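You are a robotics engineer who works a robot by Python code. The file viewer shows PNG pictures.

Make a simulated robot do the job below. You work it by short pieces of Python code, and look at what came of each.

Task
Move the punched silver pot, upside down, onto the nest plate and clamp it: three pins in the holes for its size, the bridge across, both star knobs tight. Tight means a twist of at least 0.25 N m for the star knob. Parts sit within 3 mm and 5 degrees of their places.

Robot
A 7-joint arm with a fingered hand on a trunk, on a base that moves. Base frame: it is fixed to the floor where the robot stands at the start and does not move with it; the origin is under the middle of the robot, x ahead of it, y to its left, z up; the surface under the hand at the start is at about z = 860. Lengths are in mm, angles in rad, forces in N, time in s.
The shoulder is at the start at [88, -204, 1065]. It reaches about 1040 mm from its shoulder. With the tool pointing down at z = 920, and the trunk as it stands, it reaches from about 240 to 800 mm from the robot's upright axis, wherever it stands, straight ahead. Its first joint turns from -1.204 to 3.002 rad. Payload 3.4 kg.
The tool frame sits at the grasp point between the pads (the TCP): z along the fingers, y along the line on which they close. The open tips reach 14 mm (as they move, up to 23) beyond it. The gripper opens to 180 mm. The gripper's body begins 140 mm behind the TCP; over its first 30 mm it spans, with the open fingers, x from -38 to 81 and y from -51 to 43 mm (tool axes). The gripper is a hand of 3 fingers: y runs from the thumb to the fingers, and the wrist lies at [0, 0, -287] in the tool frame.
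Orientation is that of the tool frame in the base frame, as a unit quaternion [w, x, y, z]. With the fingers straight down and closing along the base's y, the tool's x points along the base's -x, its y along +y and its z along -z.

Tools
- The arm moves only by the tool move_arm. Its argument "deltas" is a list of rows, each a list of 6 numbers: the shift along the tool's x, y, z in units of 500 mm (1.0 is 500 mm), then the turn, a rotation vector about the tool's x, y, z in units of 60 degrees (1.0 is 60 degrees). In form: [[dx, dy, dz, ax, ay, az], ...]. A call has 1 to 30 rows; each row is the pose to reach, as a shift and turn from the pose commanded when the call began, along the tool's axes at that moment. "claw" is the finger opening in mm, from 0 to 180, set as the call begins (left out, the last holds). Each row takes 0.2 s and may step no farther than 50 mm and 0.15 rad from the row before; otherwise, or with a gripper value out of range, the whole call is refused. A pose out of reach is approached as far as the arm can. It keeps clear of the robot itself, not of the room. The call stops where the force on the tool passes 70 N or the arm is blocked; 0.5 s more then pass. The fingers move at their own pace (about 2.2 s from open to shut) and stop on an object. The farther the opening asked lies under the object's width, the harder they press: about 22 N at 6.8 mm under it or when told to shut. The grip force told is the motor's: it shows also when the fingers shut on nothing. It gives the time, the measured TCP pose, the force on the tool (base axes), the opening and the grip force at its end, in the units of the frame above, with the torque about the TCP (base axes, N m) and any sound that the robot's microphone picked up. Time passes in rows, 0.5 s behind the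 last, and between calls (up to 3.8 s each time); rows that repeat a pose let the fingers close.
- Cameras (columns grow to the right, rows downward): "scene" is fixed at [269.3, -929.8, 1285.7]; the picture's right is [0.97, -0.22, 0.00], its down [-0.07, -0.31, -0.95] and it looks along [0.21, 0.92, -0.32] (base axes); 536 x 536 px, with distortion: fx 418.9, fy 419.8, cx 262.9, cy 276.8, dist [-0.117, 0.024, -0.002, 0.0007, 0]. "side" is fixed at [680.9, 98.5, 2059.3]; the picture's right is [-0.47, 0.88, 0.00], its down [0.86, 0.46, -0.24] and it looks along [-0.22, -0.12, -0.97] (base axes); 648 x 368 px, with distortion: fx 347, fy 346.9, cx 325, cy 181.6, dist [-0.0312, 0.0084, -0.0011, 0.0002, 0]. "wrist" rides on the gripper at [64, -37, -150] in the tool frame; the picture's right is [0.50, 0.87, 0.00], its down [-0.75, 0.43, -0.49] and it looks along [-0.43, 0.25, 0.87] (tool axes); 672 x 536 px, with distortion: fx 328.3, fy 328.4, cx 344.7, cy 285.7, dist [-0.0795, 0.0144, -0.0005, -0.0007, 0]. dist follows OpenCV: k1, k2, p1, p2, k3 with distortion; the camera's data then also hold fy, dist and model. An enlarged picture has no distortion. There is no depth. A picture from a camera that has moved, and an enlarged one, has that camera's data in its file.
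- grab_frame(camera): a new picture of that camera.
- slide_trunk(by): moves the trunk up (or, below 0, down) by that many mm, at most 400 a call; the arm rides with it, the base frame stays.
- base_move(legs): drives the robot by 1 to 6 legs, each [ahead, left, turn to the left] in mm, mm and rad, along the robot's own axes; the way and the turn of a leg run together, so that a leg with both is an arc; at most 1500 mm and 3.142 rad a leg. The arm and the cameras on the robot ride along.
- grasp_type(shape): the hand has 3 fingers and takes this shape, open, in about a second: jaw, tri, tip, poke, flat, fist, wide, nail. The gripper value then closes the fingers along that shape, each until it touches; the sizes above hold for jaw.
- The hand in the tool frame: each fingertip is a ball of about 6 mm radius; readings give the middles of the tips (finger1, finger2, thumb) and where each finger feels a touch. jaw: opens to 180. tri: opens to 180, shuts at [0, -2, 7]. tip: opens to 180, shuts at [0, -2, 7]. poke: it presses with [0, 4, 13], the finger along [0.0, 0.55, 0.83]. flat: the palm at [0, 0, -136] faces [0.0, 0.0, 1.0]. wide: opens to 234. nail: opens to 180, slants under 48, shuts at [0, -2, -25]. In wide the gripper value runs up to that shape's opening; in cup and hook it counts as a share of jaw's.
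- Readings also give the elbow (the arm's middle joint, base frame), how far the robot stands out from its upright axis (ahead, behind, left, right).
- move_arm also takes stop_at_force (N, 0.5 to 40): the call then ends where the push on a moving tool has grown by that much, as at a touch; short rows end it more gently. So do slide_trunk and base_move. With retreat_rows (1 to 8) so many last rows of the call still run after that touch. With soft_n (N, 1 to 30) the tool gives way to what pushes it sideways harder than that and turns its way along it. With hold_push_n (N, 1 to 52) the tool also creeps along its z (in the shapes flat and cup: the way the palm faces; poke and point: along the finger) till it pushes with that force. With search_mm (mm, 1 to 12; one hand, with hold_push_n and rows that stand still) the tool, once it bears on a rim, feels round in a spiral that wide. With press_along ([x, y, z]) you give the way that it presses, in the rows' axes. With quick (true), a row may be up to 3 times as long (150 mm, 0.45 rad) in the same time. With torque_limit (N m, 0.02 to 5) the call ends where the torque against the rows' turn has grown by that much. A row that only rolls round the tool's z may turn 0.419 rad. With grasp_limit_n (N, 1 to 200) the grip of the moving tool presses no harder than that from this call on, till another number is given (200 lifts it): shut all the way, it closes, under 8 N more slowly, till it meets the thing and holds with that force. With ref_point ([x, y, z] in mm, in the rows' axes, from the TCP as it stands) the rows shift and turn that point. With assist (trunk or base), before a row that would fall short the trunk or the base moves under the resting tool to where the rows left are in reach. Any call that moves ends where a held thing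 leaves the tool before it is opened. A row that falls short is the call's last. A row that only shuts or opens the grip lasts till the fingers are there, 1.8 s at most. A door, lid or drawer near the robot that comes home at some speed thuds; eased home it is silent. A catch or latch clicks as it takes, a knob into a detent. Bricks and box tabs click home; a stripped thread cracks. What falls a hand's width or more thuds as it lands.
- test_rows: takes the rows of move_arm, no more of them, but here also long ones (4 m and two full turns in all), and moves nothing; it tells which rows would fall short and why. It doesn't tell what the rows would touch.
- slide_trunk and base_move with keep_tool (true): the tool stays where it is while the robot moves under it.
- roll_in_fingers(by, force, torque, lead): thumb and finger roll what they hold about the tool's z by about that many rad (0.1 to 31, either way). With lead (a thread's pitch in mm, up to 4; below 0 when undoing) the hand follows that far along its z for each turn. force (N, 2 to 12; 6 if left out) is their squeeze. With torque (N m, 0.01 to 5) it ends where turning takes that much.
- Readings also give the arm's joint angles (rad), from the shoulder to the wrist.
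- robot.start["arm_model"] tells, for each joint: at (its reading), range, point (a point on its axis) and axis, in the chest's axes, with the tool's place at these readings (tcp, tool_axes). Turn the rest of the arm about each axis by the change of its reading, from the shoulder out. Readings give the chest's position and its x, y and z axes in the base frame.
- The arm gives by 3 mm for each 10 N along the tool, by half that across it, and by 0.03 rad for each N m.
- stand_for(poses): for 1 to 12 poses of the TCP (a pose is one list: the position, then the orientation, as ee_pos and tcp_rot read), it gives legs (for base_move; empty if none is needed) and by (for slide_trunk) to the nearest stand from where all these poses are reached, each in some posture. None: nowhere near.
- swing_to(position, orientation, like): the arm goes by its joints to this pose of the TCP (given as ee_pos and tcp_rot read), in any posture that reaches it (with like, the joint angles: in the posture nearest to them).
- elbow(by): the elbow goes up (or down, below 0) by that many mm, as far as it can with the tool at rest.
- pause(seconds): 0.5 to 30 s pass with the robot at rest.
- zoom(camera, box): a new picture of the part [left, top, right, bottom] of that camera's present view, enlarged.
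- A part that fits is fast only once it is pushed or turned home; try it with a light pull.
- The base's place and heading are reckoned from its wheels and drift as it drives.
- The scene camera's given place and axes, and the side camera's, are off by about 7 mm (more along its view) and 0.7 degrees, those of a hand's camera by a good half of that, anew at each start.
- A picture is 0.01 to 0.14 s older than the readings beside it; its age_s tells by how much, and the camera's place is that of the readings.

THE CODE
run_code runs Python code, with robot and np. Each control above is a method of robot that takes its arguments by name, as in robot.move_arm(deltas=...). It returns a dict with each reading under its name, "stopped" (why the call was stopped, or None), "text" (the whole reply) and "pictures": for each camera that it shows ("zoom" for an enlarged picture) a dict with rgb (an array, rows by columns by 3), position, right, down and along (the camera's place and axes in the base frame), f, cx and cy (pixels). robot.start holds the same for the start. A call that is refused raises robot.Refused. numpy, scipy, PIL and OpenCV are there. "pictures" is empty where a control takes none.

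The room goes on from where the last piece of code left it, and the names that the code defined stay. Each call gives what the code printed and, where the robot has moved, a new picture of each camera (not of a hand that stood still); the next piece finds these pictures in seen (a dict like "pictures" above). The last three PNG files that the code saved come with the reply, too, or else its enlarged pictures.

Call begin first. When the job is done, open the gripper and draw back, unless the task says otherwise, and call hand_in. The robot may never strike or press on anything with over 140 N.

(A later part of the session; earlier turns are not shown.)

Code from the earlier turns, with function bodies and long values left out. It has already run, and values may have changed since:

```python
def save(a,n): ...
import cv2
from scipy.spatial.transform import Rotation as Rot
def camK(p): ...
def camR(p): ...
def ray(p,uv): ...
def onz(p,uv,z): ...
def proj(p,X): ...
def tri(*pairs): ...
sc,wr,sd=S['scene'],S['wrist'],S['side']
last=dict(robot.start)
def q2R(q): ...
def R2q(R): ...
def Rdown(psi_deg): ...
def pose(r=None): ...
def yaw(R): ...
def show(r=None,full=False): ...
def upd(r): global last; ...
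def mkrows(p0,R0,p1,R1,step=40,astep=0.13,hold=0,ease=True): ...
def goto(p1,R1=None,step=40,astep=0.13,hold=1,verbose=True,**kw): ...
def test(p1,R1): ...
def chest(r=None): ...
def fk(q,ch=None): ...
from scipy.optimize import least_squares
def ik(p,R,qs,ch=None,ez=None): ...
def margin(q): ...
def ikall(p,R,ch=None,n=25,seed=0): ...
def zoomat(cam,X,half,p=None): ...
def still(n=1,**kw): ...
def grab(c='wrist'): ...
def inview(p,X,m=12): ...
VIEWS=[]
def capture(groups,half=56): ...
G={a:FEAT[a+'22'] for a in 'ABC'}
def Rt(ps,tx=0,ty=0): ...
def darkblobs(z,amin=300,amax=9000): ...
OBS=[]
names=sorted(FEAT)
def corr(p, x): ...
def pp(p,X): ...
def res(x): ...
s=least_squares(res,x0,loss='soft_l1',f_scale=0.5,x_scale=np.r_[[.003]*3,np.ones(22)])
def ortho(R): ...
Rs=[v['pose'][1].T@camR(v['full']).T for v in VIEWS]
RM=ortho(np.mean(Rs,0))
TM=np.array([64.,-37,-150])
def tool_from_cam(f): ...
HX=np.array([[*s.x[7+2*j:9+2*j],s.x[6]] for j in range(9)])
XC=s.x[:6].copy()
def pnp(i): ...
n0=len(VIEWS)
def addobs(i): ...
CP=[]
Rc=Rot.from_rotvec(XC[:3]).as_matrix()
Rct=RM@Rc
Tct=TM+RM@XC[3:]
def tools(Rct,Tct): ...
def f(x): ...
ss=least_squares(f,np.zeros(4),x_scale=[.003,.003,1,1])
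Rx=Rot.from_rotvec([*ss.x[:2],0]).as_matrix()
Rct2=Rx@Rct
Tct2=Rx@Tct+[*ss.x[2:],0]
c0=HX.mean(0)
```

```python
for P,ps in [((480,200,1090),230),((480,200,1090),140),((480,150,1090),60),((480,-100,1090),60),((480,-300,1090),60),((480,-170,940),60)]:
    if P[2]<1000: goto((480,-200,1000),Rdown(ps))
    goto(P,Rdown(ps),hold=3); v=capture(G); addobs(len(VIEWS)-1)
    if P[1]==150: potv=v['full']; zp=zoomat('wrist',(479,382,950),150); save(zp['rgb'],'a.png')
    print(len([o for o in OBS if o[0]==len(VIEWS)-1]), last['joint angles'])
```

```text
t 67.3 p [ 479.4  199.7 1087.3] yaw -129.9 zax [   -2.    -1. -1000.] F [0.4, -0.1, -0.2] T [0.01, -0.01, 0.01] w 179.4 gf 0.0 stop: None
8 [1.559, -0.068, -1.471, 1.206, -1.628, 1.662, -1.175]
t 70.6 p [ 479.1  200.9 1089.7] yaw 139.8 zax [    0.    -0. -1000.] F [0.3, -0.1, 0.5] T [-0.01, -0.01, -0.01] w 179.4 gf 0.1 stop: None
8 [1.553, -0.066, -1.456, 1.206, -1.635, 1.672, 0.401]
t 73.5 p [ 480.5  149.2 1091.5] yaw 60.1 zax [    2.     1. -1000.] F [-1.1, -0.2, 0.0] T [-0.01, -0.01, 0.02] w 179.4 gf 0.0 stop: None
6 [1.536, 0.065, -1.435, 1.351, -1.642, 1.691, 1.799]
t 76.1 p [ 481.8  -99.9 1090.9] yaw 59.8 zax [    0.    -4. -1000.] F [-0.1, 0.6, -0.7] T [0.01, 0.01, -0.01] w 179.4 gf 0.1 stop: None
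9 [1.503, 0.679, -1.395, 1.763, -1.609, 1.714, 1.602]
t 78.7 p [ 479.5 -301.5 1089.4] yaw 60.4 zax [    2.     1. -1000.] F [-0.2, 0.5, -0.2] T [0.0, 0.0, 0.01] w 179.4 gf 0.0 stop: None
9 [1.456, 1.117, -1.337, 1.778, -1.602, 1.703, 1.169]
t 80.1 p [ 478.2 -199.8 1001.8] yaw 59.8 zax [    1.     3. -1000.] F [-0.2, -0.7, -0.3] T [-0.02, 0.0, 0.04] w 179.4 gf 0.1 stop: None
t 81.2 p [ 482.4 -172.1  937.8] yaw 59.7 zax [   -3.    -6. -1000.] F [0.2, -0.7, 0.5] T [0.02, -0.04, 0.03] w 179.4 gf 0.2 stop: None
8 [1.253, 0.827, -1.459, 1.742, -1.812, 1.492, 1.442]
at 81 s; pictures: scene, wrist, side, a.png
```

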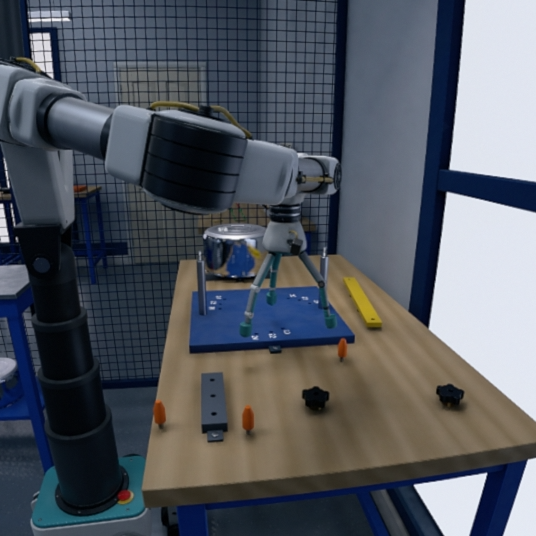

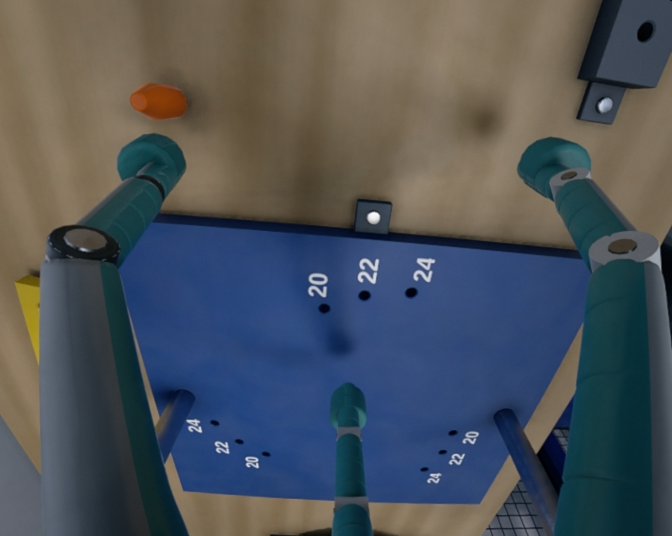

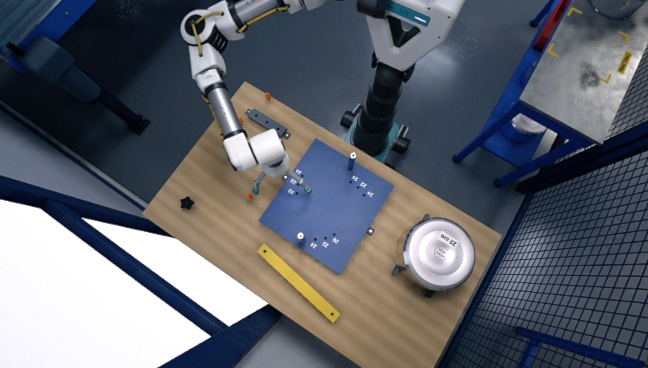

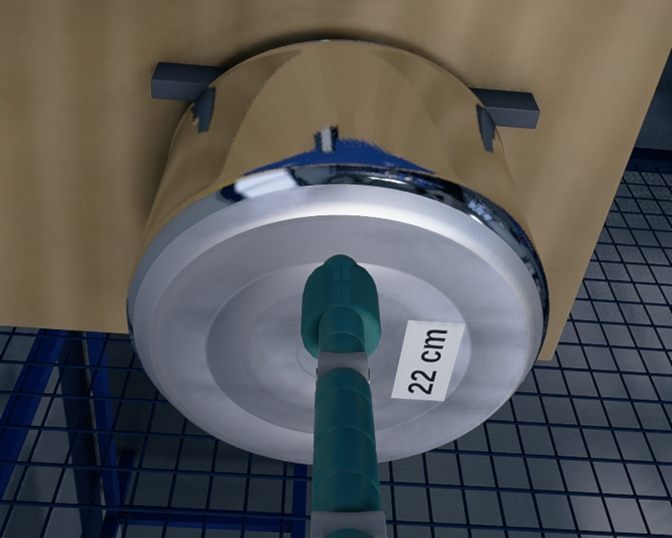

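```python
CPA={}
for i in range(len(VIEWS)):
    x,e,n=pnp(i); f=corr(corr(VIEWS[i]['full'],XC),x); CPA[i]=(np.array(f['position']),camR(f).T)
def model(x,i):
    sc_,dx,dy,dz,rz,tz=x
    C,Rw=CPA[i]; Rz=Rot.from_rotvec([0,0,rz]).as_matrix()
    Cw=c0+[dx,dy,dz]+Rz@(C-c0)*sc_; Rtool=Rz@Rw@Rct2.T
    T=np.array([Tct2[0]*sc_,Tct2[1]*sc_,tz])
    return Cw-Rtool@T,Rtool
def f(x):
    out=[]
    for i in CPA:
        p,R=model(x,i); out+=list(p-VIEWS[i]['pose'][0])+list(p-tool_from_cam(VIEWS[i]['full'])[0])
    out.append((x[5]+150)/3)
    return np.array(out)
ss=least_squares(f,[1,0,0,0,0,-148],x_scale=[.01,1,1,1,.003,1]); print(ss.x.round(4).tolist(), np.sqrt(np.mean(ss.fun**2)))
print(np.sqrt(np.diag(np.linalg.inv(ss.jac.T@ss.jac))).round(4).tolist())
for i in CPA:
    p,R=model(ss.x,i); pc,Rc_=tool_from_cam(VIEWS[i]['full']); pr,Rr=VIEWS[i]['pose']
    print(i,p,'read',pr-p,Rot.from_matrix(Rr@R.T).as_rotvec()*1000,'cam',pc-p,Rot.from_matrix(Rc_@R.T).as_rotvec()*1000)
```

```text
[0.9866, -0.2153, -1.4413, 5.4192, 0.0009, -148.2326] 0.7727878836989588
[0.0013, 0.1452, 0.148, 1.251, 0.0014, 1.2079]
0 [ 471.02 -151.49 1083.63] read [-0.42  0.19  0.17] [ 1.59 -4.55 -2.91] cam [-0.36 -0.49 -1.02] [-1.68 -1.58 -1.71]
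1 [ 478.14  -41.15 1085.52] read [ 0.36  1.35 -0.92] [-1.17 -5.11 -2.44] cam [-0.66  1.39  0.21] [-1.64 -3.5  -1.57]
2 [ 481.55  -39.08 1086.76] read [ 0.05 -0.02 -0.06] [-1.11 -2.23 -1.91] cam [-1.76  0.81 -0.11] [-0.52 -3.14 -2.15]
3 [ 479.09  -19.29 1089.81] read [-0.59 -0.41  1.09] [-0.72 -4.42 -1.32] cam [-0.97  0.62  0.44] [ 0.96 -2.45 -1.65]
4 [ 480.15    0.31 1089.4 ] read [ 0.55 -0.51 -1.1 ] [ 2.83 -1.11 -4.32] cam [-0.31 -0.43 -0.93] [ 0.49 -0.23 -1.2 ]
5 [ 479.64   20.58 1090.44] read [-0.04 -1.38 -0.34] [ 4.82 -3.43 -0.45] cam [0.43 0.8  0.29] [ 4.94 -1.73 -1.85]
6 [ 479.87   20.86 1090.42] read [ 1.53  0.14 -1.32] [ 1.04 -0.52 -1.04] cam [0.09 1.17 0.47] [ 3.18 -0.91 -0.62]
7 [ 478.74   30.03 1112.22] read [ 0.66 -0.73  0.58] [ 3.72 -1.28 -0.55] cam [ 0.87 -0.15 -0.3 ] [ 4.06 -0.98 -1.54]
8 [ 499.55    0.29 1108.67] read [ 0.25 -0.69 -0.17] [-1.37 -2.73  0.67] cam [-0.35  0.88 -0.11] [ 0.18 -1.89 -0.98]
9 [ 450.28    1.42 1110.77] read [-0.18 -1.52  0.13] [-0.92 -2.44 -2.19] cam [ 0.18  1.33 -0.13] [ 1.12 -5.37 -1.94]
10 [ 479.26  -49.43 1109.44] read [ 0.74 -0.27 -0.24] [-1.26 -0.34  0.82] cam [-0.95  0.2   0.63] [-0.76 -1.17 -0.86]
11 [ 479.61    1.26 1074.97] read [ 0.09 -0.66  0.33] [-1.5  -3.08 -0.17] cam [-2.24  0.34 -0.55] [-0.08 -3.27 -0.  ]
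12 [ 479.89    1.52 1075.6 ] read [-1.19  0.28  0.1 ] [-1.46 -4.45 -2.63] cam [-1.47  1.51 -0.7 ] [-3.8  -5.61  0.07]
13 [ 479.85    1.23 1075.47] read [ 0.55 -1.33  0.93] [ 2.19 -5.02 -1.44] cam [-0.19  0.33  0.27] [ 0.7  -3.68 -3.25]
14 [ 479.92    1.44 1074.71] read [ 0.08 -0.94 -0.31] [-0.72 -4.15 -3.1 ] cam [ 1.22  0.27 -0.7 ] [ 2.77 -4.11 -2.09]
15 [ 479.68    1.43 1075.69] read [ 1.12 -0.43  1.01] [ 1.4  -0.77 -2.52] cam [ 0.73  1.65 -0.08] [ 3.91 -0.76 -2.33]
16 [ 479.71    1.44 1075.09] read [ 0.69 -0.54  1.31] [ 3.88 -1.61 -2.05] cam [0.23 1.22 0.03] [ 2.28 -0.3  -0.09]
17 [ 480.13    1.26 1075.44] read [ 0.67 -0.26  0.86] [ 3.55 -0.53  0.19] cam [ 0.57  1.05 -0.21] [ 1.49  0.46 -1.8 ]
18 [ 479.6   199.62 1087.22] read [-0.2   0.08  0.08] [ 1.82  3.55 -1.14] cam [0.58 0.05 1.33] [0.7  2.41 0.25]
19 [ 479.54  201.39 1090.42] read [-0.44 -0.49 -0.72] [2.42 0.46 0.35] cam [ 0.77  0.48 -0.02] [ 4.15 -1.15 -1.16]
20 [ 481.36  151.31 1090.35] read [-0.86 -2.11  1.15] [ 6.72 -1.71 -0.3 ] cam [-0.86 -0.78  1.2 ] [ 6.46 -1.68 -0.39]
21 [ 482.1   -99.42 1091.39] read [-0.3  -0.48 -0.49] [ 0.87 -1.95 -3.12] cam [ 0.35  0.31 -1.06] [ 0.41 -3.06 -4.37]
22 [ 479.85 -301.32 1089.85] read [-0.35 -0.18 -0.45] [ 1.35 -2.56 -0.15] cam [ 0.67 -0.15  0.3 ] [-0.31 -3.06 -2.37]
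23 [ 482.05 -170.44  937.74] read [ 0.35 -1.66  0.06] [-0.25 -1.95 -1.51] cam [ 0.29  0.13 -0.94] [-0.66 -3.7  -1.13]
at 81 s; pictures: none, as the robot has not moved
```

```python
SC=ss.x[0]
Rz=Rot.from_rotvec([0,0,ss.x[4]]).as_matrix()
PC=c0+ss.x[1:4]
HOLE={k:PC+Rz@(HX[j]-c0)*SC for j,k in enumerate(names)}
RCT=Rct2.copy(); TCT=np.array([Tct2[0]*SC,Tct2[1]*SC,ss.x[5]])
print(PC,HOLE,TCT)
def setcam(p,tp,tR):
    q=dict(p); q['position']=tp+tR@TCT; q['right'],q['down'],q['along']=(tR@RCT).T; return q
def toolest(f):
    pc,Rc_=tool_from_cam(f); pr,Rr=pose()
    return (pc+pr)/2, ortho(Rc_+Rr)
def wz(X,half,tp,tR,f=None):
    f=f or grab(); return setcam(zoomat('wrist',X,half,setcam(f,tp,tR)),tp,tR)
OFF=np.zeros(3)   # plate-frame minus reading-frame
def locate(groups='ABC',verbose=True,skip=()):
    f=grab(); tp,tR=toolest(f); tp=tp+OFF; ob=[]
    for g in groups:
        X=HOLE[g+'22']; fc=setcam(f,tp,tR)
        if not inview(fc,X): continue
        d=camR(fc)[2]@(X-fc['position']); z=wz(X,max(56,328*58/d),tp,tR,f)
        for uv,ax in darkblobs(z,150,14000):
            Xh=onz(z,uv,PC[2]); k=min(HOLE,key=lambda k:np.linalg.norm(HOLE[k]-Xh))
            if np.linalg.norm(HOLE[k]-Xh)<9 and k not in skip and k not in [o[0] for o in ob]: ob.append((k,z,uv))
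    def r(x):
        out=[]
        for k,z,uv in ob:
            u,d=pp(setcam(z,tp+x[3:],Rot.from_rotvec(x[:3]).as_matrix()@tR),HOLE[k]); out+=list((u-uv)*d/z['f']/0.08)
        return np.r_[out,x[:3]/0.004,x[3:]/2.0]
    s_=least_squares(r,np.zeros(6),x_scale=[.003]*3+[1]*3,loss='soft_l1',f_scale=2)
    p=tp+s_.x[3:];R=Rot.from_rotvec(s_.x[:3]).as_matrix()@tR
    if verbose: print('locate',len(ob),[o[0] for o in ob],'rms %.2f'%(0.08*np.sqrt(np.mean(s_.fun[:-6]**2)) if ob else 0),p,'zax',R[:,2]*1000,'yaw %.1f'%yaw(R),'d',s_.x[3:])
    return p,R,f
pinC=np.array([588.,-240,885])
goto((500,-190,960),Rdown(60),claw=100)
goto((520,-200,960),Rdown(-20+360-360+0+20+0),hold=2) 
p,R,f=locate(); z1=wz(pinC,56,p,R,f)
goto((560,-170,960),Rdown(140),hold=2) if False else None
save(z1['rgb'],'a.png')
z3=zoomat('scene',pinC,45,sc); save(z3['rgb'],'b.png')
```

```text
[480.67   1.59 879.03] {'A20': array([ 499.85, -107.91,  879.03]), 'A22': array([ 469.98, -119.05,  879.03]), 'A24': array([ 435.68, -121.59,  879.03]), 'B20': array([376.36,  39.81, 879.03]), 'B22': array([381.57,  71.33, 879.03]), 'B24': array([396.56, 102.32, 879.03]), 'C20': array([565.84,  72.8 , 879.03]), 'C22': array([590.44,  52.51, 879.03]), 'C24': array([609.77,  24.03, 879.03])} [  60.83  -39.2  -148.23]
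t 82.2 p [ 499.5 -189.5  960.5] yaw 60.3 zax [   -1.     6. -1000.] F [0.1, -0.3, -0.4] T [0.0, -0.02, 0.0] w 122.8 gf 0.0 stop: None
t 84.6 p [ 519.3 -197.1  959.9] yaw -0.0 zax [    4.     0. -1000.] F [0.6, 0.0, 0.5] T [0.01, 0.0, 0.02] w 99.6 gf 0.1 stop: None
locate 5 ['A20', 'A24', 'C24', 'C22', 'C20'] rms 0.03 [ 520.1  -198.35  960.11] zax [    0.68     0.86 -1000.  ] yaw 0.1 d [ 0.27 -0.73  0.28]
at 85 s; pictures: scene, wrist, side, a.png, b.png
```

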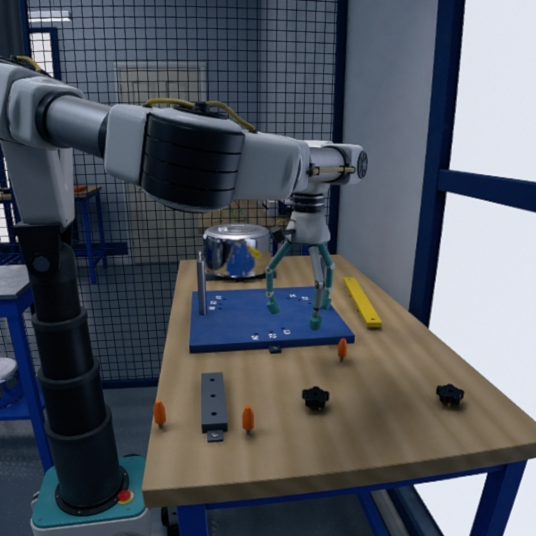

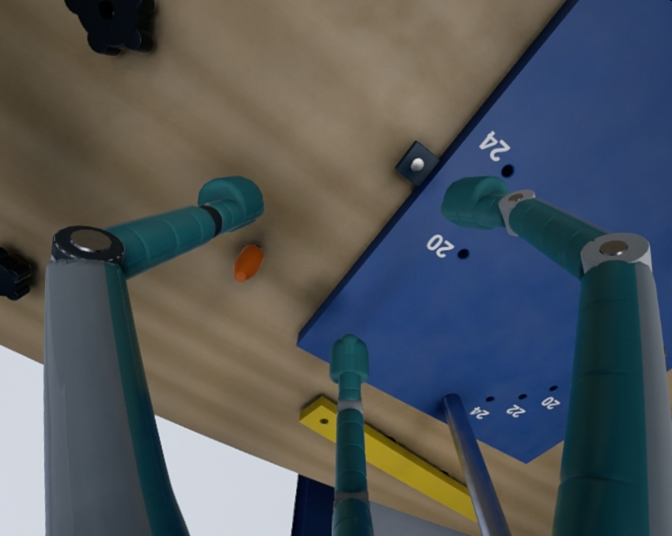

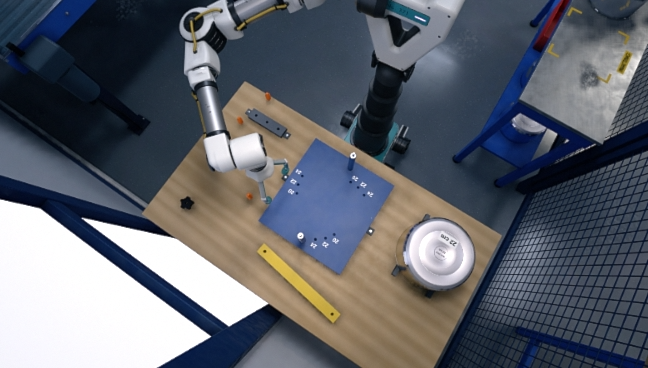

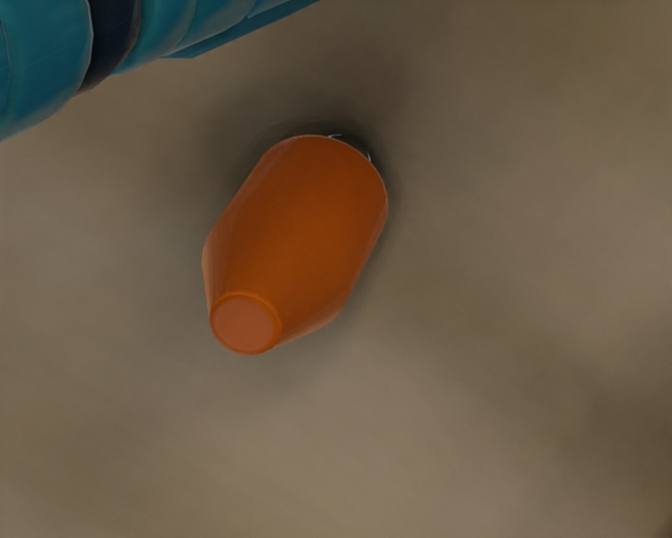

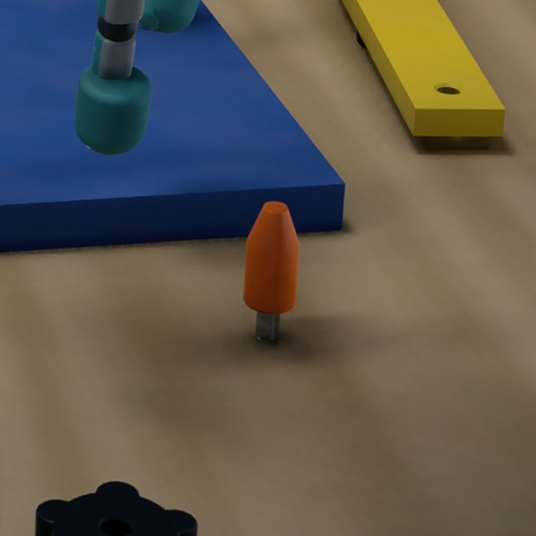

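```python
def orange_pts(z,exclude_teal=True):
    im=cv2.GaussianBlur(z['rgb'].astype(np.float32),(0,0),1.0); R_,G_,B_=im[...,0],im[...,1],im[...,2]
    sc_=(R_-G_)/(R_+G_+8)
    m=((sc_>0.24)&(R_>25)).astype(np.uint8)
    m=cv2.morphologyEx(m,cv2.MORPH_OPEN,np.ones((3,3)))
    n,lab,st,cen=cv2.connectedComponentsWithStats(m)
    cand=[i for i in range(1,n) if st[i,4]>800]
    i=min(cand,key=lambda i:np.linalg.norm(cen[i]-[336,268]))
    cs,_=cv2.findContours((lab==i).astype(np.uint8),cv2.RETR_EXTERNAL,cv2.CHAIN_APPROX_NONE); c=max(cs,key=len)[:,0].astype(float)
    teal=cv2.dilate(((G_>R_*1.25)&(G_>B_*0.8)&(B_<1.5*G_)).astype(np.uint8),np.ones((15,15)))
    keep=teal[c[:,1].astype(int),c[:,0].astype(int)]==0
    keep&=(c[:,0]>2)&(c[:,1]>2)&(c[:,0]<im.shape[1]-3)&(c[:,1]<im.shape[0]-3)
    return c[keep][::3]
TH=np.linspace(0,2*np.pi,90,endpoint=False); CIR=np.c_[np.cos(TH),np.sin(TH),0*TH]
def ppm(p,X):
    Xc=(X-p['position'])@camR(p).T; return Xc[:,:2]/Xc[:,2:]*p['f']+[p['cx'],p['cy']]
def hull_dist(U,pts):
    h=cv2.convexHull(U.astype(np.float32),returnPoints=False)[:,0]; A=U[h];B=np.roll(A,-1,0)
    n=np.c_[(B-A)[:,1],-(B-A)[:,0]]; n/=np.linalg.norm(n,axis=1)[:,None]+1e-12
    if np.mean(np.sum((A-A.mean(0))*n,1))<0: n=-n
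    return np.max(pts@n.T-np.sum(A*n,1),axis=1)
def pinpts(base,ax,dims):
    h1,h2,r,rt=dims
    Rr=Rot.align_vectors([ax],[[0,0,1.]])[0].as_matrix()
    P=np.vstack([CIR*r,CIR*r+[0,0,h1],CIR*rt+[0,0,h2]]); return P@Rr.T+base
def drawpts(z,U,col=(0,255,0),im=None):
    im=z['rgb'].copy() if im is None else im
    for u in U: cv2.circle(im,(int(round(u[0])),int(round(u[1]))),1,col,-1)
    return im
goto((560,-275,950),Rdown(80),hold=2)
p,R,f=locate(); z2=wz(pinC,56,p,R,f)
goto((570,-230,950),Rdown(140),hold=2)
p,R,f=locate(); z4=wz(pinC,56,p,R,f)
ZS=[(z,orange_pts(z)) for z in (z1,z2,z4)]
def f_(x): return np.concatenate([hull_dist(ppm(z,pinpts(x[:3],[0,0,1.],x[3:])),c) for z,c in ZS])
s_=least_squares(f_,[588,-240,872,22,36,9,4],loss='soft_l1',diff_step=1e-5); print(s_.x,np.sqrt(np.mean(s_.fun**2)))
save(np.hstack([drawpts(z,ppm(z,pinpts(s_.x[:3],[0,0,1.],s_.x[3:])))[60:480,130:540] for z,c in ZS]),'a.png')
```

```text
t 87.5 p [ 560.6 -276.3  949.4] yaw 79.9 zax [   -0.    -3. -1000.] F [-0.6, -0.4, 0.1] T [-0.01, 0.0, -0.02] w 99.6 gf 0.0 stop: None
locate 7 ['A24', 'A22', 'B22', 'B20', 'C20', 'C22', 'C24'] rms 0.02 [ 560.08 -275.91  950.33] zax [  -2.88   -1.73 -999.99] yaw 79.9 d [-0.58 -0.31  0.59]
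t 89.8 p [ 570.9 -230.1  949.3] yaw 139.9 zax [   -4.    -1. -1000.] F [0.1, 0.4, 0.3] T [0.0, 0.01, -0.04] w 99.6 gf 0.0 stop: None
locate 3 ['A24', 'A22', 'A20'] rms 0.02 [ 569.56 -229.39  950.22] zax [  -3.31    0.21 -999.99] yaw 140.0 d [-0.9  -0.04 -0.2 ]
[ 585.83 -246.69  873.89   19.14   35.18    8.81    4.29] 1.4129435194853117
at 90 s; pictures: scene, wrist, side, a.png
```

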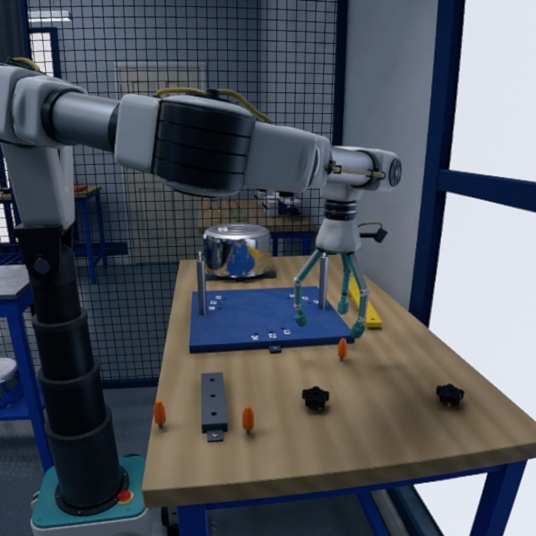

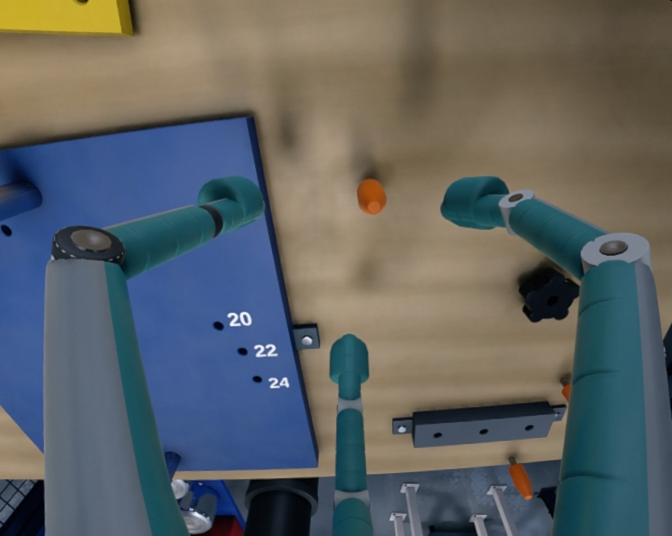

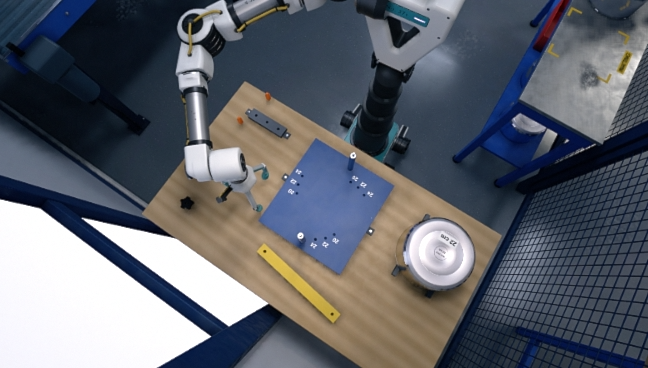

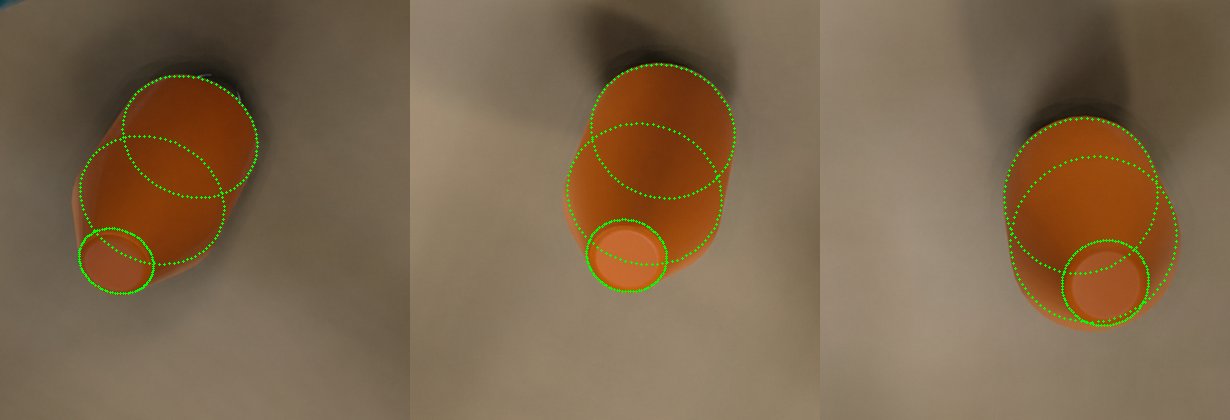

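```python
def orange_pts(z,th=0.145):
    im=cv2.GaussianBlur(z['rgb'].astype(np.float32),(0,0),0.8); R_,G_,B_=im[...,0],im[...,1],im[...,2]
    sc_=(R_-G_)/(R_+G_+8)
    m=((sc_>th)&(R_>25)).astype(np.uint8)
    m=cv2.morphologyEx(m,cv2.MORPH_OPEN,np.ones((3,3)))
    n,lab,st,cen=cv2.connectedComponentsWithStats(m)
    cand=[i for i in range(1,n) if st[i,4]>800 and np.median(sc_[lab==i])>0.24]
    i=min(cand,key=lambda i:np.linalg.norm(cen[i]-[336,268]))
    cs,_=cv2.findContours((lab==i).astype(np.uint8),cv2.RETR_EXTERNAL,cv2.CHAIN_APPROX_NONE); c=max(cs,key=len)[:,0].astype(float)
    teal=cv2.dilate(((G_>R_*1.25)&(G_>B_*0.8)&(G_>12)).astype(np.uint8),np.ones((15,15)))
    keep=teal[c[:,1].astype(int),c[:,0].astype(int)]==0
    keep&=(c[:,0]>2)&(c[:,1]>2)&(c[:,0]<im.shape[1]-3)&(c[:,1]<im.shape[0]-3)
    return c[keep][::3]
ZS=[(z,orange_pts(z)) for z in (z1,z2,z4)]
s_=least_squares(f_,[586,-246,872,22,36,9,4],loss='soft_l1',diff_step=1e-5); print(s_.x,np.sqrt(np.mean(s_.fun**2)))
save(np.hstack([drawpts(z,c,(255,255,255),drawpts(z,ppm(z,pinpts(s_.x[:3],[0,0,1.],s_.x[3:]))))[60:480,130:540] for z,c in ZS]),'a.png')
```

```text
[ 585.83 -246.71  873.56   21.98   36.46    8.99    3.96] 0.6803765907707704
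at 90 s; pictures: a.png
```

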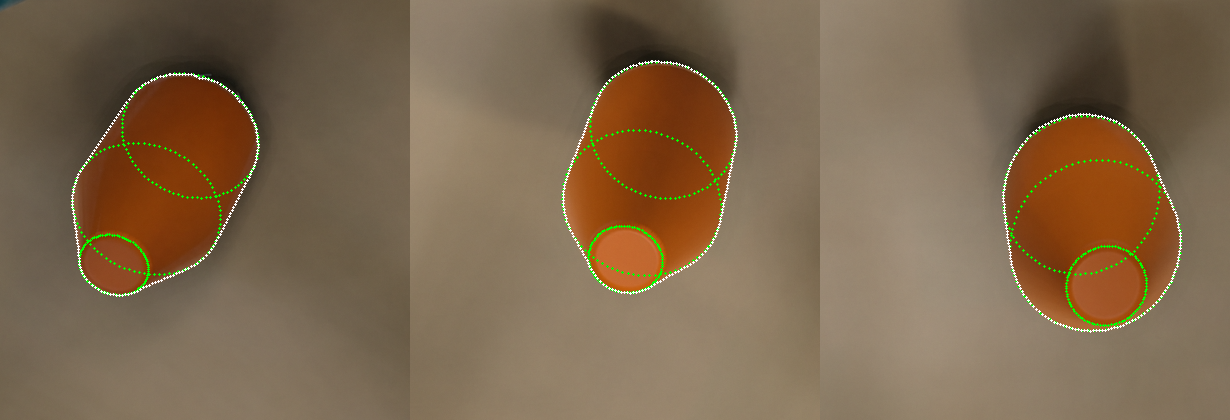

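```python
DIMS=[22,36.4,9,4]; PINZ=873.6
def rel(dw=(0,0,0),rw=(0,0,0),R=None,step=25,astep=0.13,hold=2,verbose=True,**kw):
    R=pose()[1] if R is None else R
    rows=mkrows(np.zeros(3),R,np.array(dw,float),Rot.from_rotvec(rw).as_matrix()@R,step,astep,hold)
    r=upd(robot.move_arm(deltas=rows,**kw))
    if verbose: show()
    return r
def level(R):
    a=np.cross(R[:,2],[0,0,-1.]); return a
def pinfit(guess,p,R,f=None,free='xy',half=None,name='a.png'):
    f=f or grab(); fc=setcam(f,p,R); X=np.array(guess,float)+[0,0,17]
    d=camR(fc)[2]@(X-fc['position']); z=wz(X,half or max(56,328*30/d),p,R,f); c=orange_pts(z)
    g=np.array(guess,float)
    def un(x):
        if free=='xy': return np.array([x[0],x[1],g[2]]),np.array([0,0,1.])
        if free=='xyz': return x[:3],np.array([0,0,1.])
        a=np.array([x[3],x[4],1.]); return x[:3],a/np.linalg.norm(a)
    x0={'xy':g[:2],'xyz':g,'all':np.r_[g,0,0]}[free].copy()
    u=ppm(z,X[None])[0]; sh=onz(z,c.mean(0),X[2])-X; x0[:2]+=sh[:2]
    s_=least_squares(lambda dx:hull_dist(ppm(z,pinpts(*un(x0+dx),DIMS)),c),np.zeros(len(x0))+1e-3,loss='soft_l1',diff_step=None,x_scale=([1,1,1,.03,.03])[:len(x0)],jac='3-point')
    b,a=un(x0+s_.x); print('pin',free,b,'tilt deg',np.degrees(a[:2]),'rms %.2f'%np.sqrt(np.mean(s_.fun**2)),len(c))
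    if name: save(drawpts(z,c,(255,255,255),drawpts(z,ppm(z,pinpts(b,a,DIMS)))),name)
    return b,a
pin=np.array([585.83,-246.71,PINZ])
goto((pin[0],pin[1],940),Rdown(60),claw=40,hold=3)
p,R,f=locate(); b,a=pinfit(pin,p,R,f)
rel([b[0]-p[0],b[1]-p[1],896.5-p[2]],level(R),R,step=12)
p,R,f=locate(); b,a=pinfit(pin,p,R,f); print('offset',b-p); pinfit(pin,p,R,f,'xyz',name=None);pinfit(pin,p,R,f,'all',name=None)
save(zoomat('scene',b+[0,0,20],45,sc)['rgb'],'b.png')
```

```text
t 92.7 p [ 585.1 -247.3  942.1] yaw 60.4 zax [    5.    -1. -1000.] F [-0.7, 0.1, 0.1] T [0.0, 0.01, 0.0] w 40.2 gf 0.0 stop: None
locate 7 ['A20', 'A22', 'A24', 'B24', 'B22', 'B20', 'C24'] rms 0.02 [ 585.25 -246.23  941.77] zax [    2.87    -0.22 -1000.  ] yaw 60.3 d [-0.55  0.16 -0.13]
pin xy [ 585.83 -246.72  873.6 ] tilt deg [0. 0.] rms 0.54 197
t 94.1 p [ 584.8 -247.1  896.7] yaw 60.4 zax [    4.     0. -1000.] F [-0.2, -0.4, 0.1] T [0.0, -0.01, 0.01] w 40.2 gf 0.0 stop: None
locate 3 ['A20', 'A22', 'C24'] rms 0.01 [ 584.85 -246.97  896.6 ] zax [   2.88   -1.96 -999.99] yaw 60.4 d [ 0.   -0.03  0.23]
pin xy [ 585.58 -246.52  873.6 ] tilt deg [0. 0.] rms 0.70 248
offset [  0.72   0.46 -23.  ]
pin xyz [ 585.59 -246.69  873.95] tilt deg [0. 0.] rms 0.64 248
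pin all [ 585.62 -246.6   873.63] tilt deg [-0.15  0.19] rms 0.57 248
at 94 s; pictures: scene, wrist, side, a.png, b.png
```

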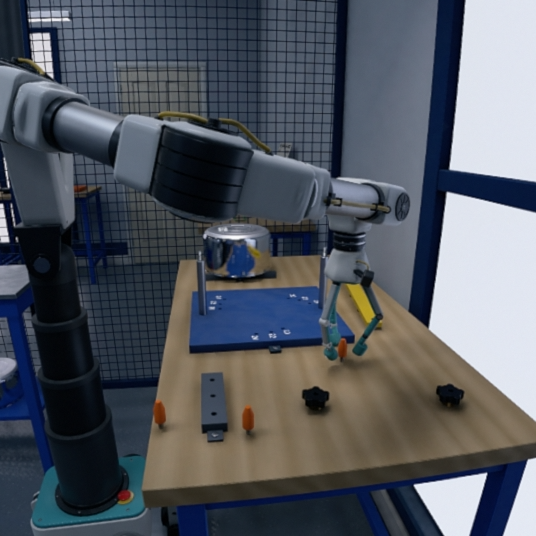

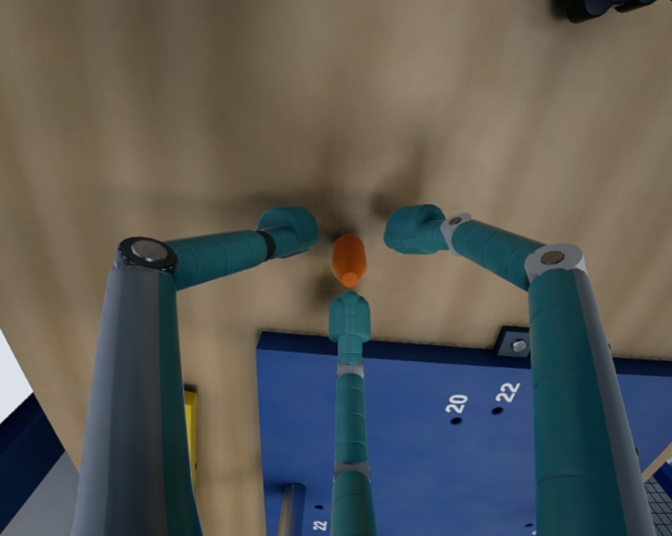

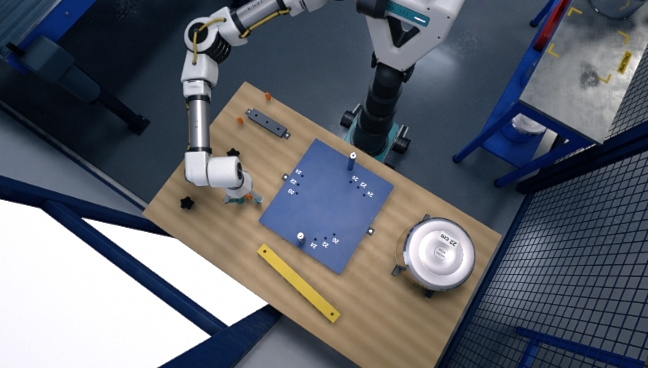

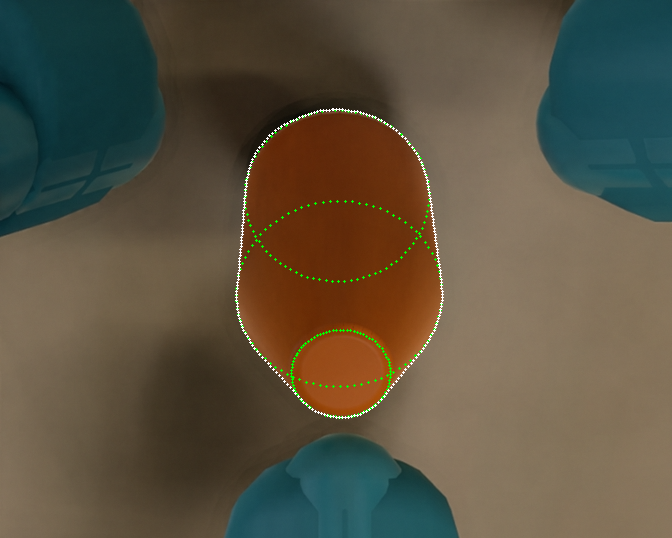

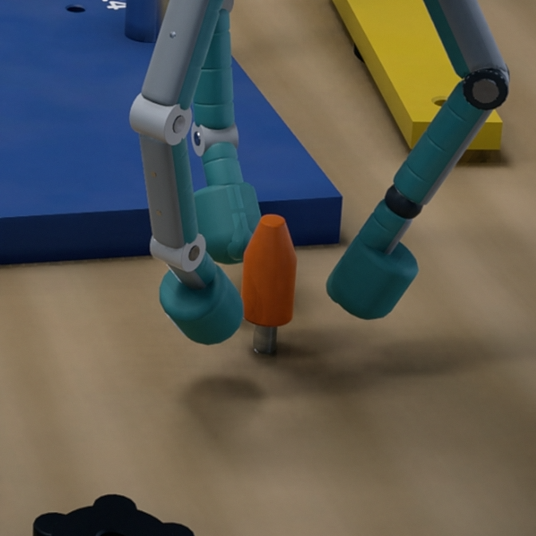

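```python
rel([b[0]-p[0],b[1]-p[1],0],R=R,claw=25,hold=3)
p,R,f=locate(); b,a=pinfit(pin,p,R,f,'xyz'); print('offset',b-p, last['fingertips'])
```

```text
t 95.9 p [ 585.2 -245.9  896.4] yaw 60.4 zax [    4.     0. -1000.] F [-0.1, -0.8, 0.2] T [0.01, 0.02, 0.02] w 24.3 gf 0.1 stop: None
locate 3 ['A20', 'A22', 'C24'] rms 0.01 [ 585.19 -246.1   895.78] zax [   3.65   -1.23 -999.99] yaw 60.4 d [-0.19 -0.45 -0.48]
pin xyz [ 586.04 -246.48  874.05] tilt deg [0. 0.] rms 0.70 211
offset [  0.86  -0.38 -21.73] [[16.8, 8.9, 6.9], [-16.3, 8.5, 7.0], [-0.6, -19.1, 8.4]]
at 96 s; pictures: scene, wrist, side, a.png
```

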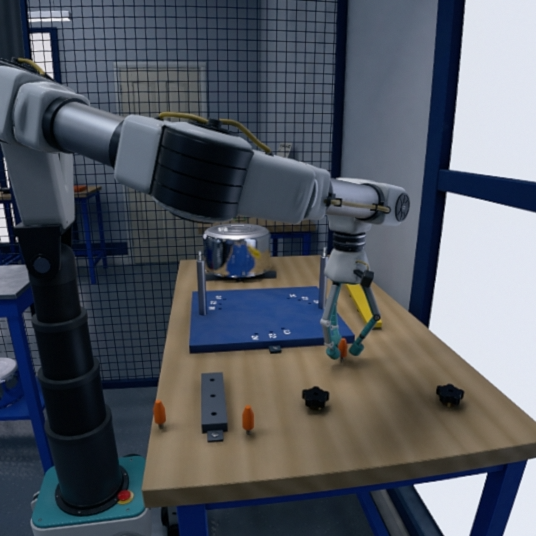

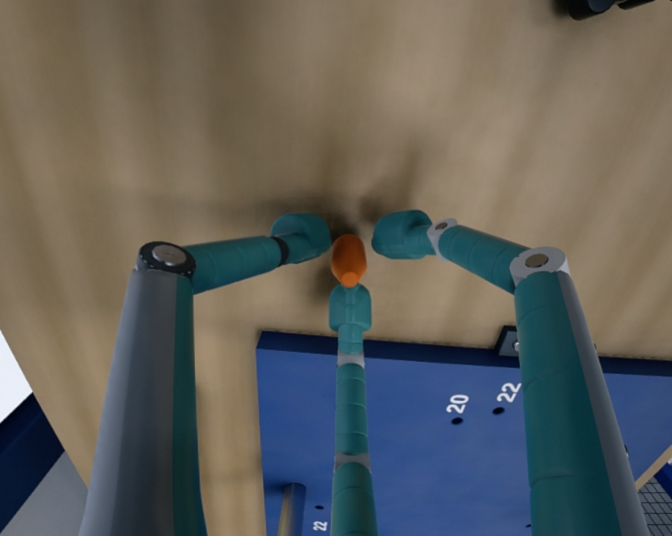

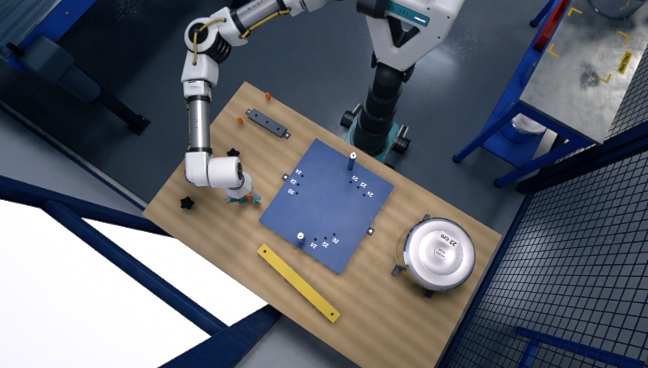

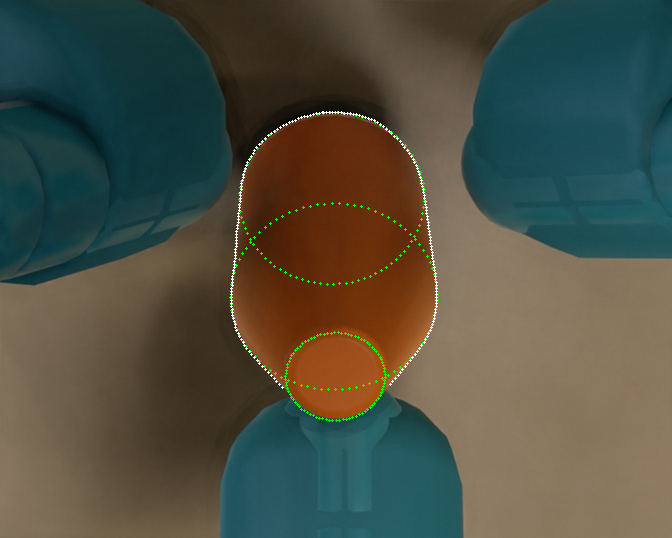

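```python
rel([1.1,-0.4,0],R=R,hold=3)
p,R,f=locate(); b,a=pinfit(pin,p,R,f,'xyz'); print('offset',b-p)
if np.linalg.norm((b-p)[:2]+[0.3,0])<0.7:
    still(6,claw=0,grasp_limit_n=6); show(full=True)
    p,R,f=locate(); b,a=pinfit(pin,p,R,f,'all',name='b.png'); print('offset',b-p)
```

```text
t 96.8 p [ 587.1 -247.   896.2] yaw 60.4 zax [    4.     0. -1000.] F [0.0, -0.1, 0.9] T [0.01, 0.02, 0.01] w 23.7 gf 0.0 stop: None
locate 3 ['A20', 'A22', 'C24'] rms 0.01 [ 586.54 -246.12  896.43] zax [   3.33   -1.22 -999.99] yaw 60.4 d [-0.87  0.17  0.41]
pin xyz [ 586.11 -246.49  874.02] tilt deg [0. 0.] rms 0.62 212
offset [ -0.43  -0.36 -22.41]
t 98.8 p [ 587.  -247.1  896.1] yaw 60.4 zax [    4.     0. -1000.] F [-0.7, -0.4, -0.2] T [-0.02, -0.04, 0.0] w 13.2 gf 6.3 stop: None
clock: 98.8
ee_pos: [587.0, -247.1, 896.1]
tcp_rot: [0.002, -0.503, 0.864, -0.001]
wrist_force: [-0.7, -0.4, -0.2]
mean force: [-0.22, 0.04, 0.05]
torque: [-0.02, -0.04, 0.0]
gripper_width: 13.2
gripper_force: 6.3
shape: jaw
fingertips: [[11.1, 6.7, 7.7], [-12.1, 6.8, 6.9], [0.1, -12.2, 6.9]]
touch: [[7.9, 5.1, 7.2], [-9.2, 4.3, 6.3], [-0.4, -7.9, 6.8]]
joint angles: [1.225, 0.778, -1.436, 1.319, -1.792, 1.396, 1.061]
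elbow: [301.9, -448.8, 1254.7]
joints allow a turn about the tool's z of: [1.92, -4.014]
trunk travel left (down, up): [-458.0, 85.0]
robot x, y, heading: [-0.6, -0.5, -0.003]
stands out: [670.0, 272.0, 257.0, 529.0]
chest position: [5.5, -8.3, 1350.5]
chest axes: [[1.0, -0.0001, -0.007], [0.0001, 1.0, 0.0046], [0.007, -0.0046, 1.0]]
locate 3 ['A20', 'A22', 'C24'] rms 0.01 [ 586.52 -246.17  896.32] zax [   3.45   -1.47 -999.99] yaw 60.4 d [-0.8   0.23  0.4 ]
pin all [ 585.56 -246.04  874.04] tilt deg [0.5 2.8] rms 10.30 106
offset [ -0.96   0.13 -22.28]
at 99 s; pictures: scene, wrist, side, a.png, b.png
```

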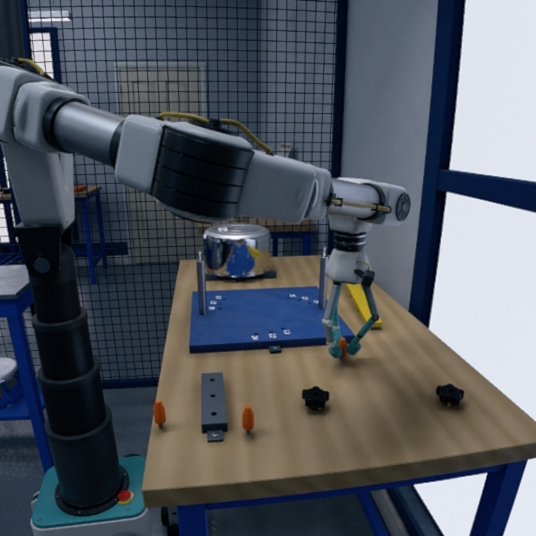

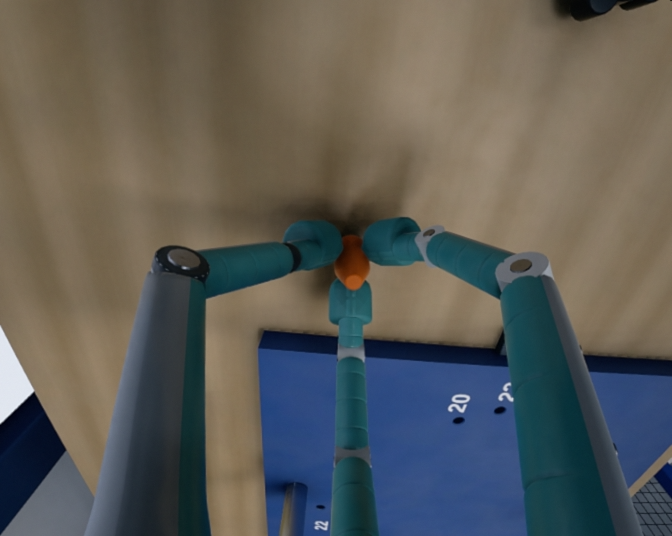

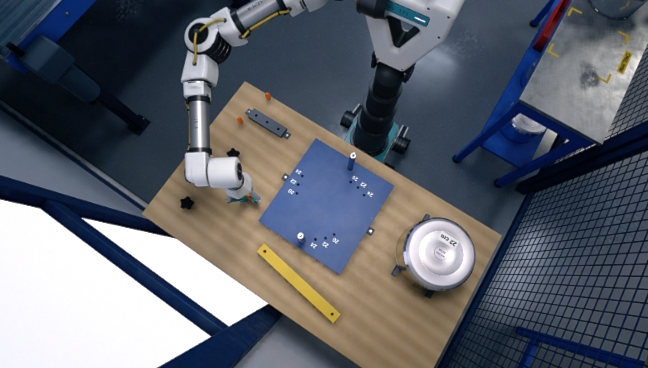

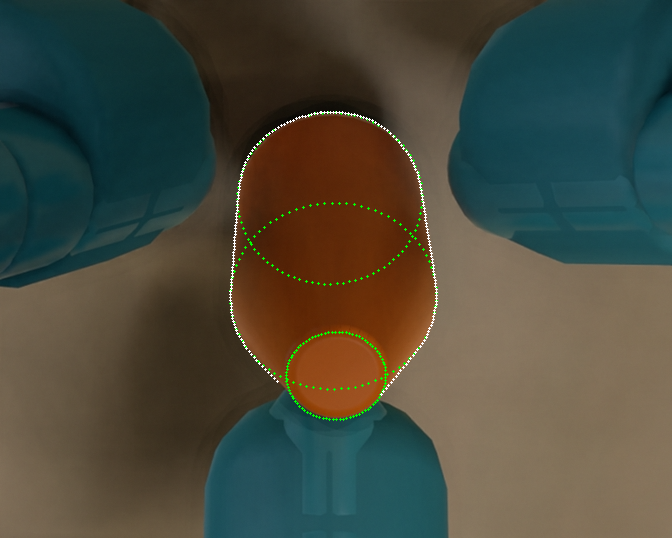

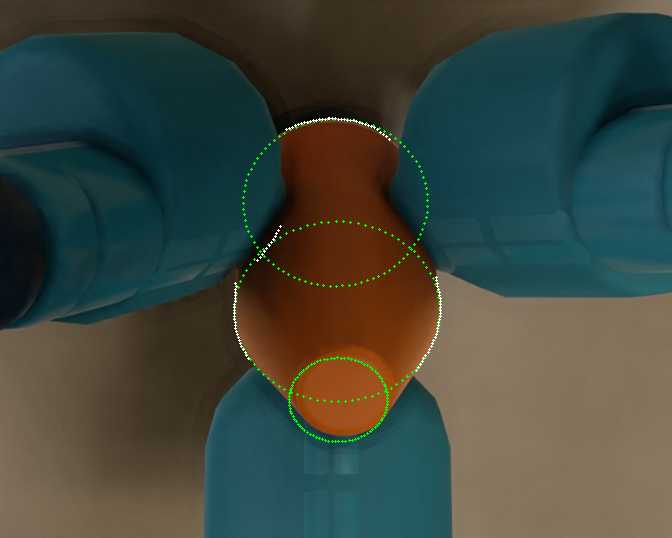

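```python
def orange_all(z,th=0.145):
    im=cv2.GaussianBlur(z['rgb'].astype(np.float32),(0,0),0.8); R_,G_,B_=im[...,0],im[...,1],im[...,2]
    sc_=(R_-G_)/(R_+G_+8)
    m=((sc_>th)&(R_>25)).astype(np.uint8)
    m=cv2.morphologyEx(m,cv2.MORPH_OPEN,np.ones((3,3)))
    n,lab,st,cen=cv2.connectedComponentsWithStats(m)
    cand=[i for i in range(1,n) if st[i,4]>800 and np.median(sc_[lab==i])>0.24]
    i=min(cand,key=lambda i:np.linalg.norm(cen[i]-[336,268]))
    cs,_=cv2.findContours((lab==i).astype(np.uint8),cv2.RETR_EXTERNAL,cv2.CHAIN_APPROX_NONE); return max(cs,key=len)[:,0].astype(float)[::2]
R0_=Rdown(0)
def heldpin(name='b.png'):
    # pose of held pin in the tool frame
    z=wz([0,0,-6],56,np.zeros(3),R0_); c=orange_all(z)
    def un(x):
        a=np.array([x[3],x[4],1.]); return x[:3],a/np.linalg.norm(a)
    x=np.array([0,0,-22.3,0,0.]); 
    h=cv2.convexHull(c.astype(np.float32))[:,0]; keep=hull_dist(h.astype(float),c)>-1.5
    for it in range(4):
        s_=least_squares(lambda d:hull_dist(ppm(z,pinpts(*un(x+d),DIMS)),c[keep]),np.zeros(5)+1e-3,loss='cauchy',f_scale=[3,1.5,1,1][it],x_scale=[1,1,1,.03,.03],jac='3-point')
        x=x+s_.x; keep=np.abs(hull_dist(ppm(z,pinpts(*un(x),DIMS)),c))<[5,3,2,2][it]
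    b,a=un(x); print('held: base',R0_.T@b,'tilt deg',np.degrees((R0_.T@a)[:2]),'foot',R0_.T@(b-13*a),'rms %.2f'%np.sqrt(np.mean(s_.fun**2)),keep.sum())
    if name: save(drawpts(z,c[keep],(255,255,255),drawpts(z,ppm(z,pinpts(b,a,DIMS)))),name)
    return R0_.T@b,R0_.T@a
heldpin('a.png')
still(4,claw=0,grasp_limit_n=14); show(); heldpin(None)
rel([0,0,50],step=12); hb,ha=heldpin()
save(zoomat('scene',np.array(last['ee_pos'])-[0,0,10],45,sc)['rgb'],'c.png')
```

```text
held: base [ 0.11  0.4  21.83] tilt deg [-0.65  1.52] foot [ 0.26  0.06 34.82] rms 0.67 260
t 99.7 p [ 587.  -247.1  896.1] yaw 60.4 zax [    4.     0. -1000.] F [-0.5, -0.5, 0.1] T [0.0, 0.04, -0.03] w 13.5 gf 13.7 stop: None
held: base [ 0.07  0.72 21.55] tilt deg [-0.12  2.05] foot [ 0.1   0.25 34.54] rms 0.64 252
t 101.6 p [ 588.3 -249.3  946.2] yaw 60.4 zax [    4.     0. -1000.] F [0.5, -0.2, -0.3] T [-0.02, -0.02, -0.01] w 13.9 gf 14.2 stop: None
held: base [-0.72  1.3  22.99] tilt deg [-0.71  1.56] foot [-0.55  0.94 35.99] rms 0.47 252
at 102 s; pictures: scene, wrist, side, a.png, b.png, c.png
```

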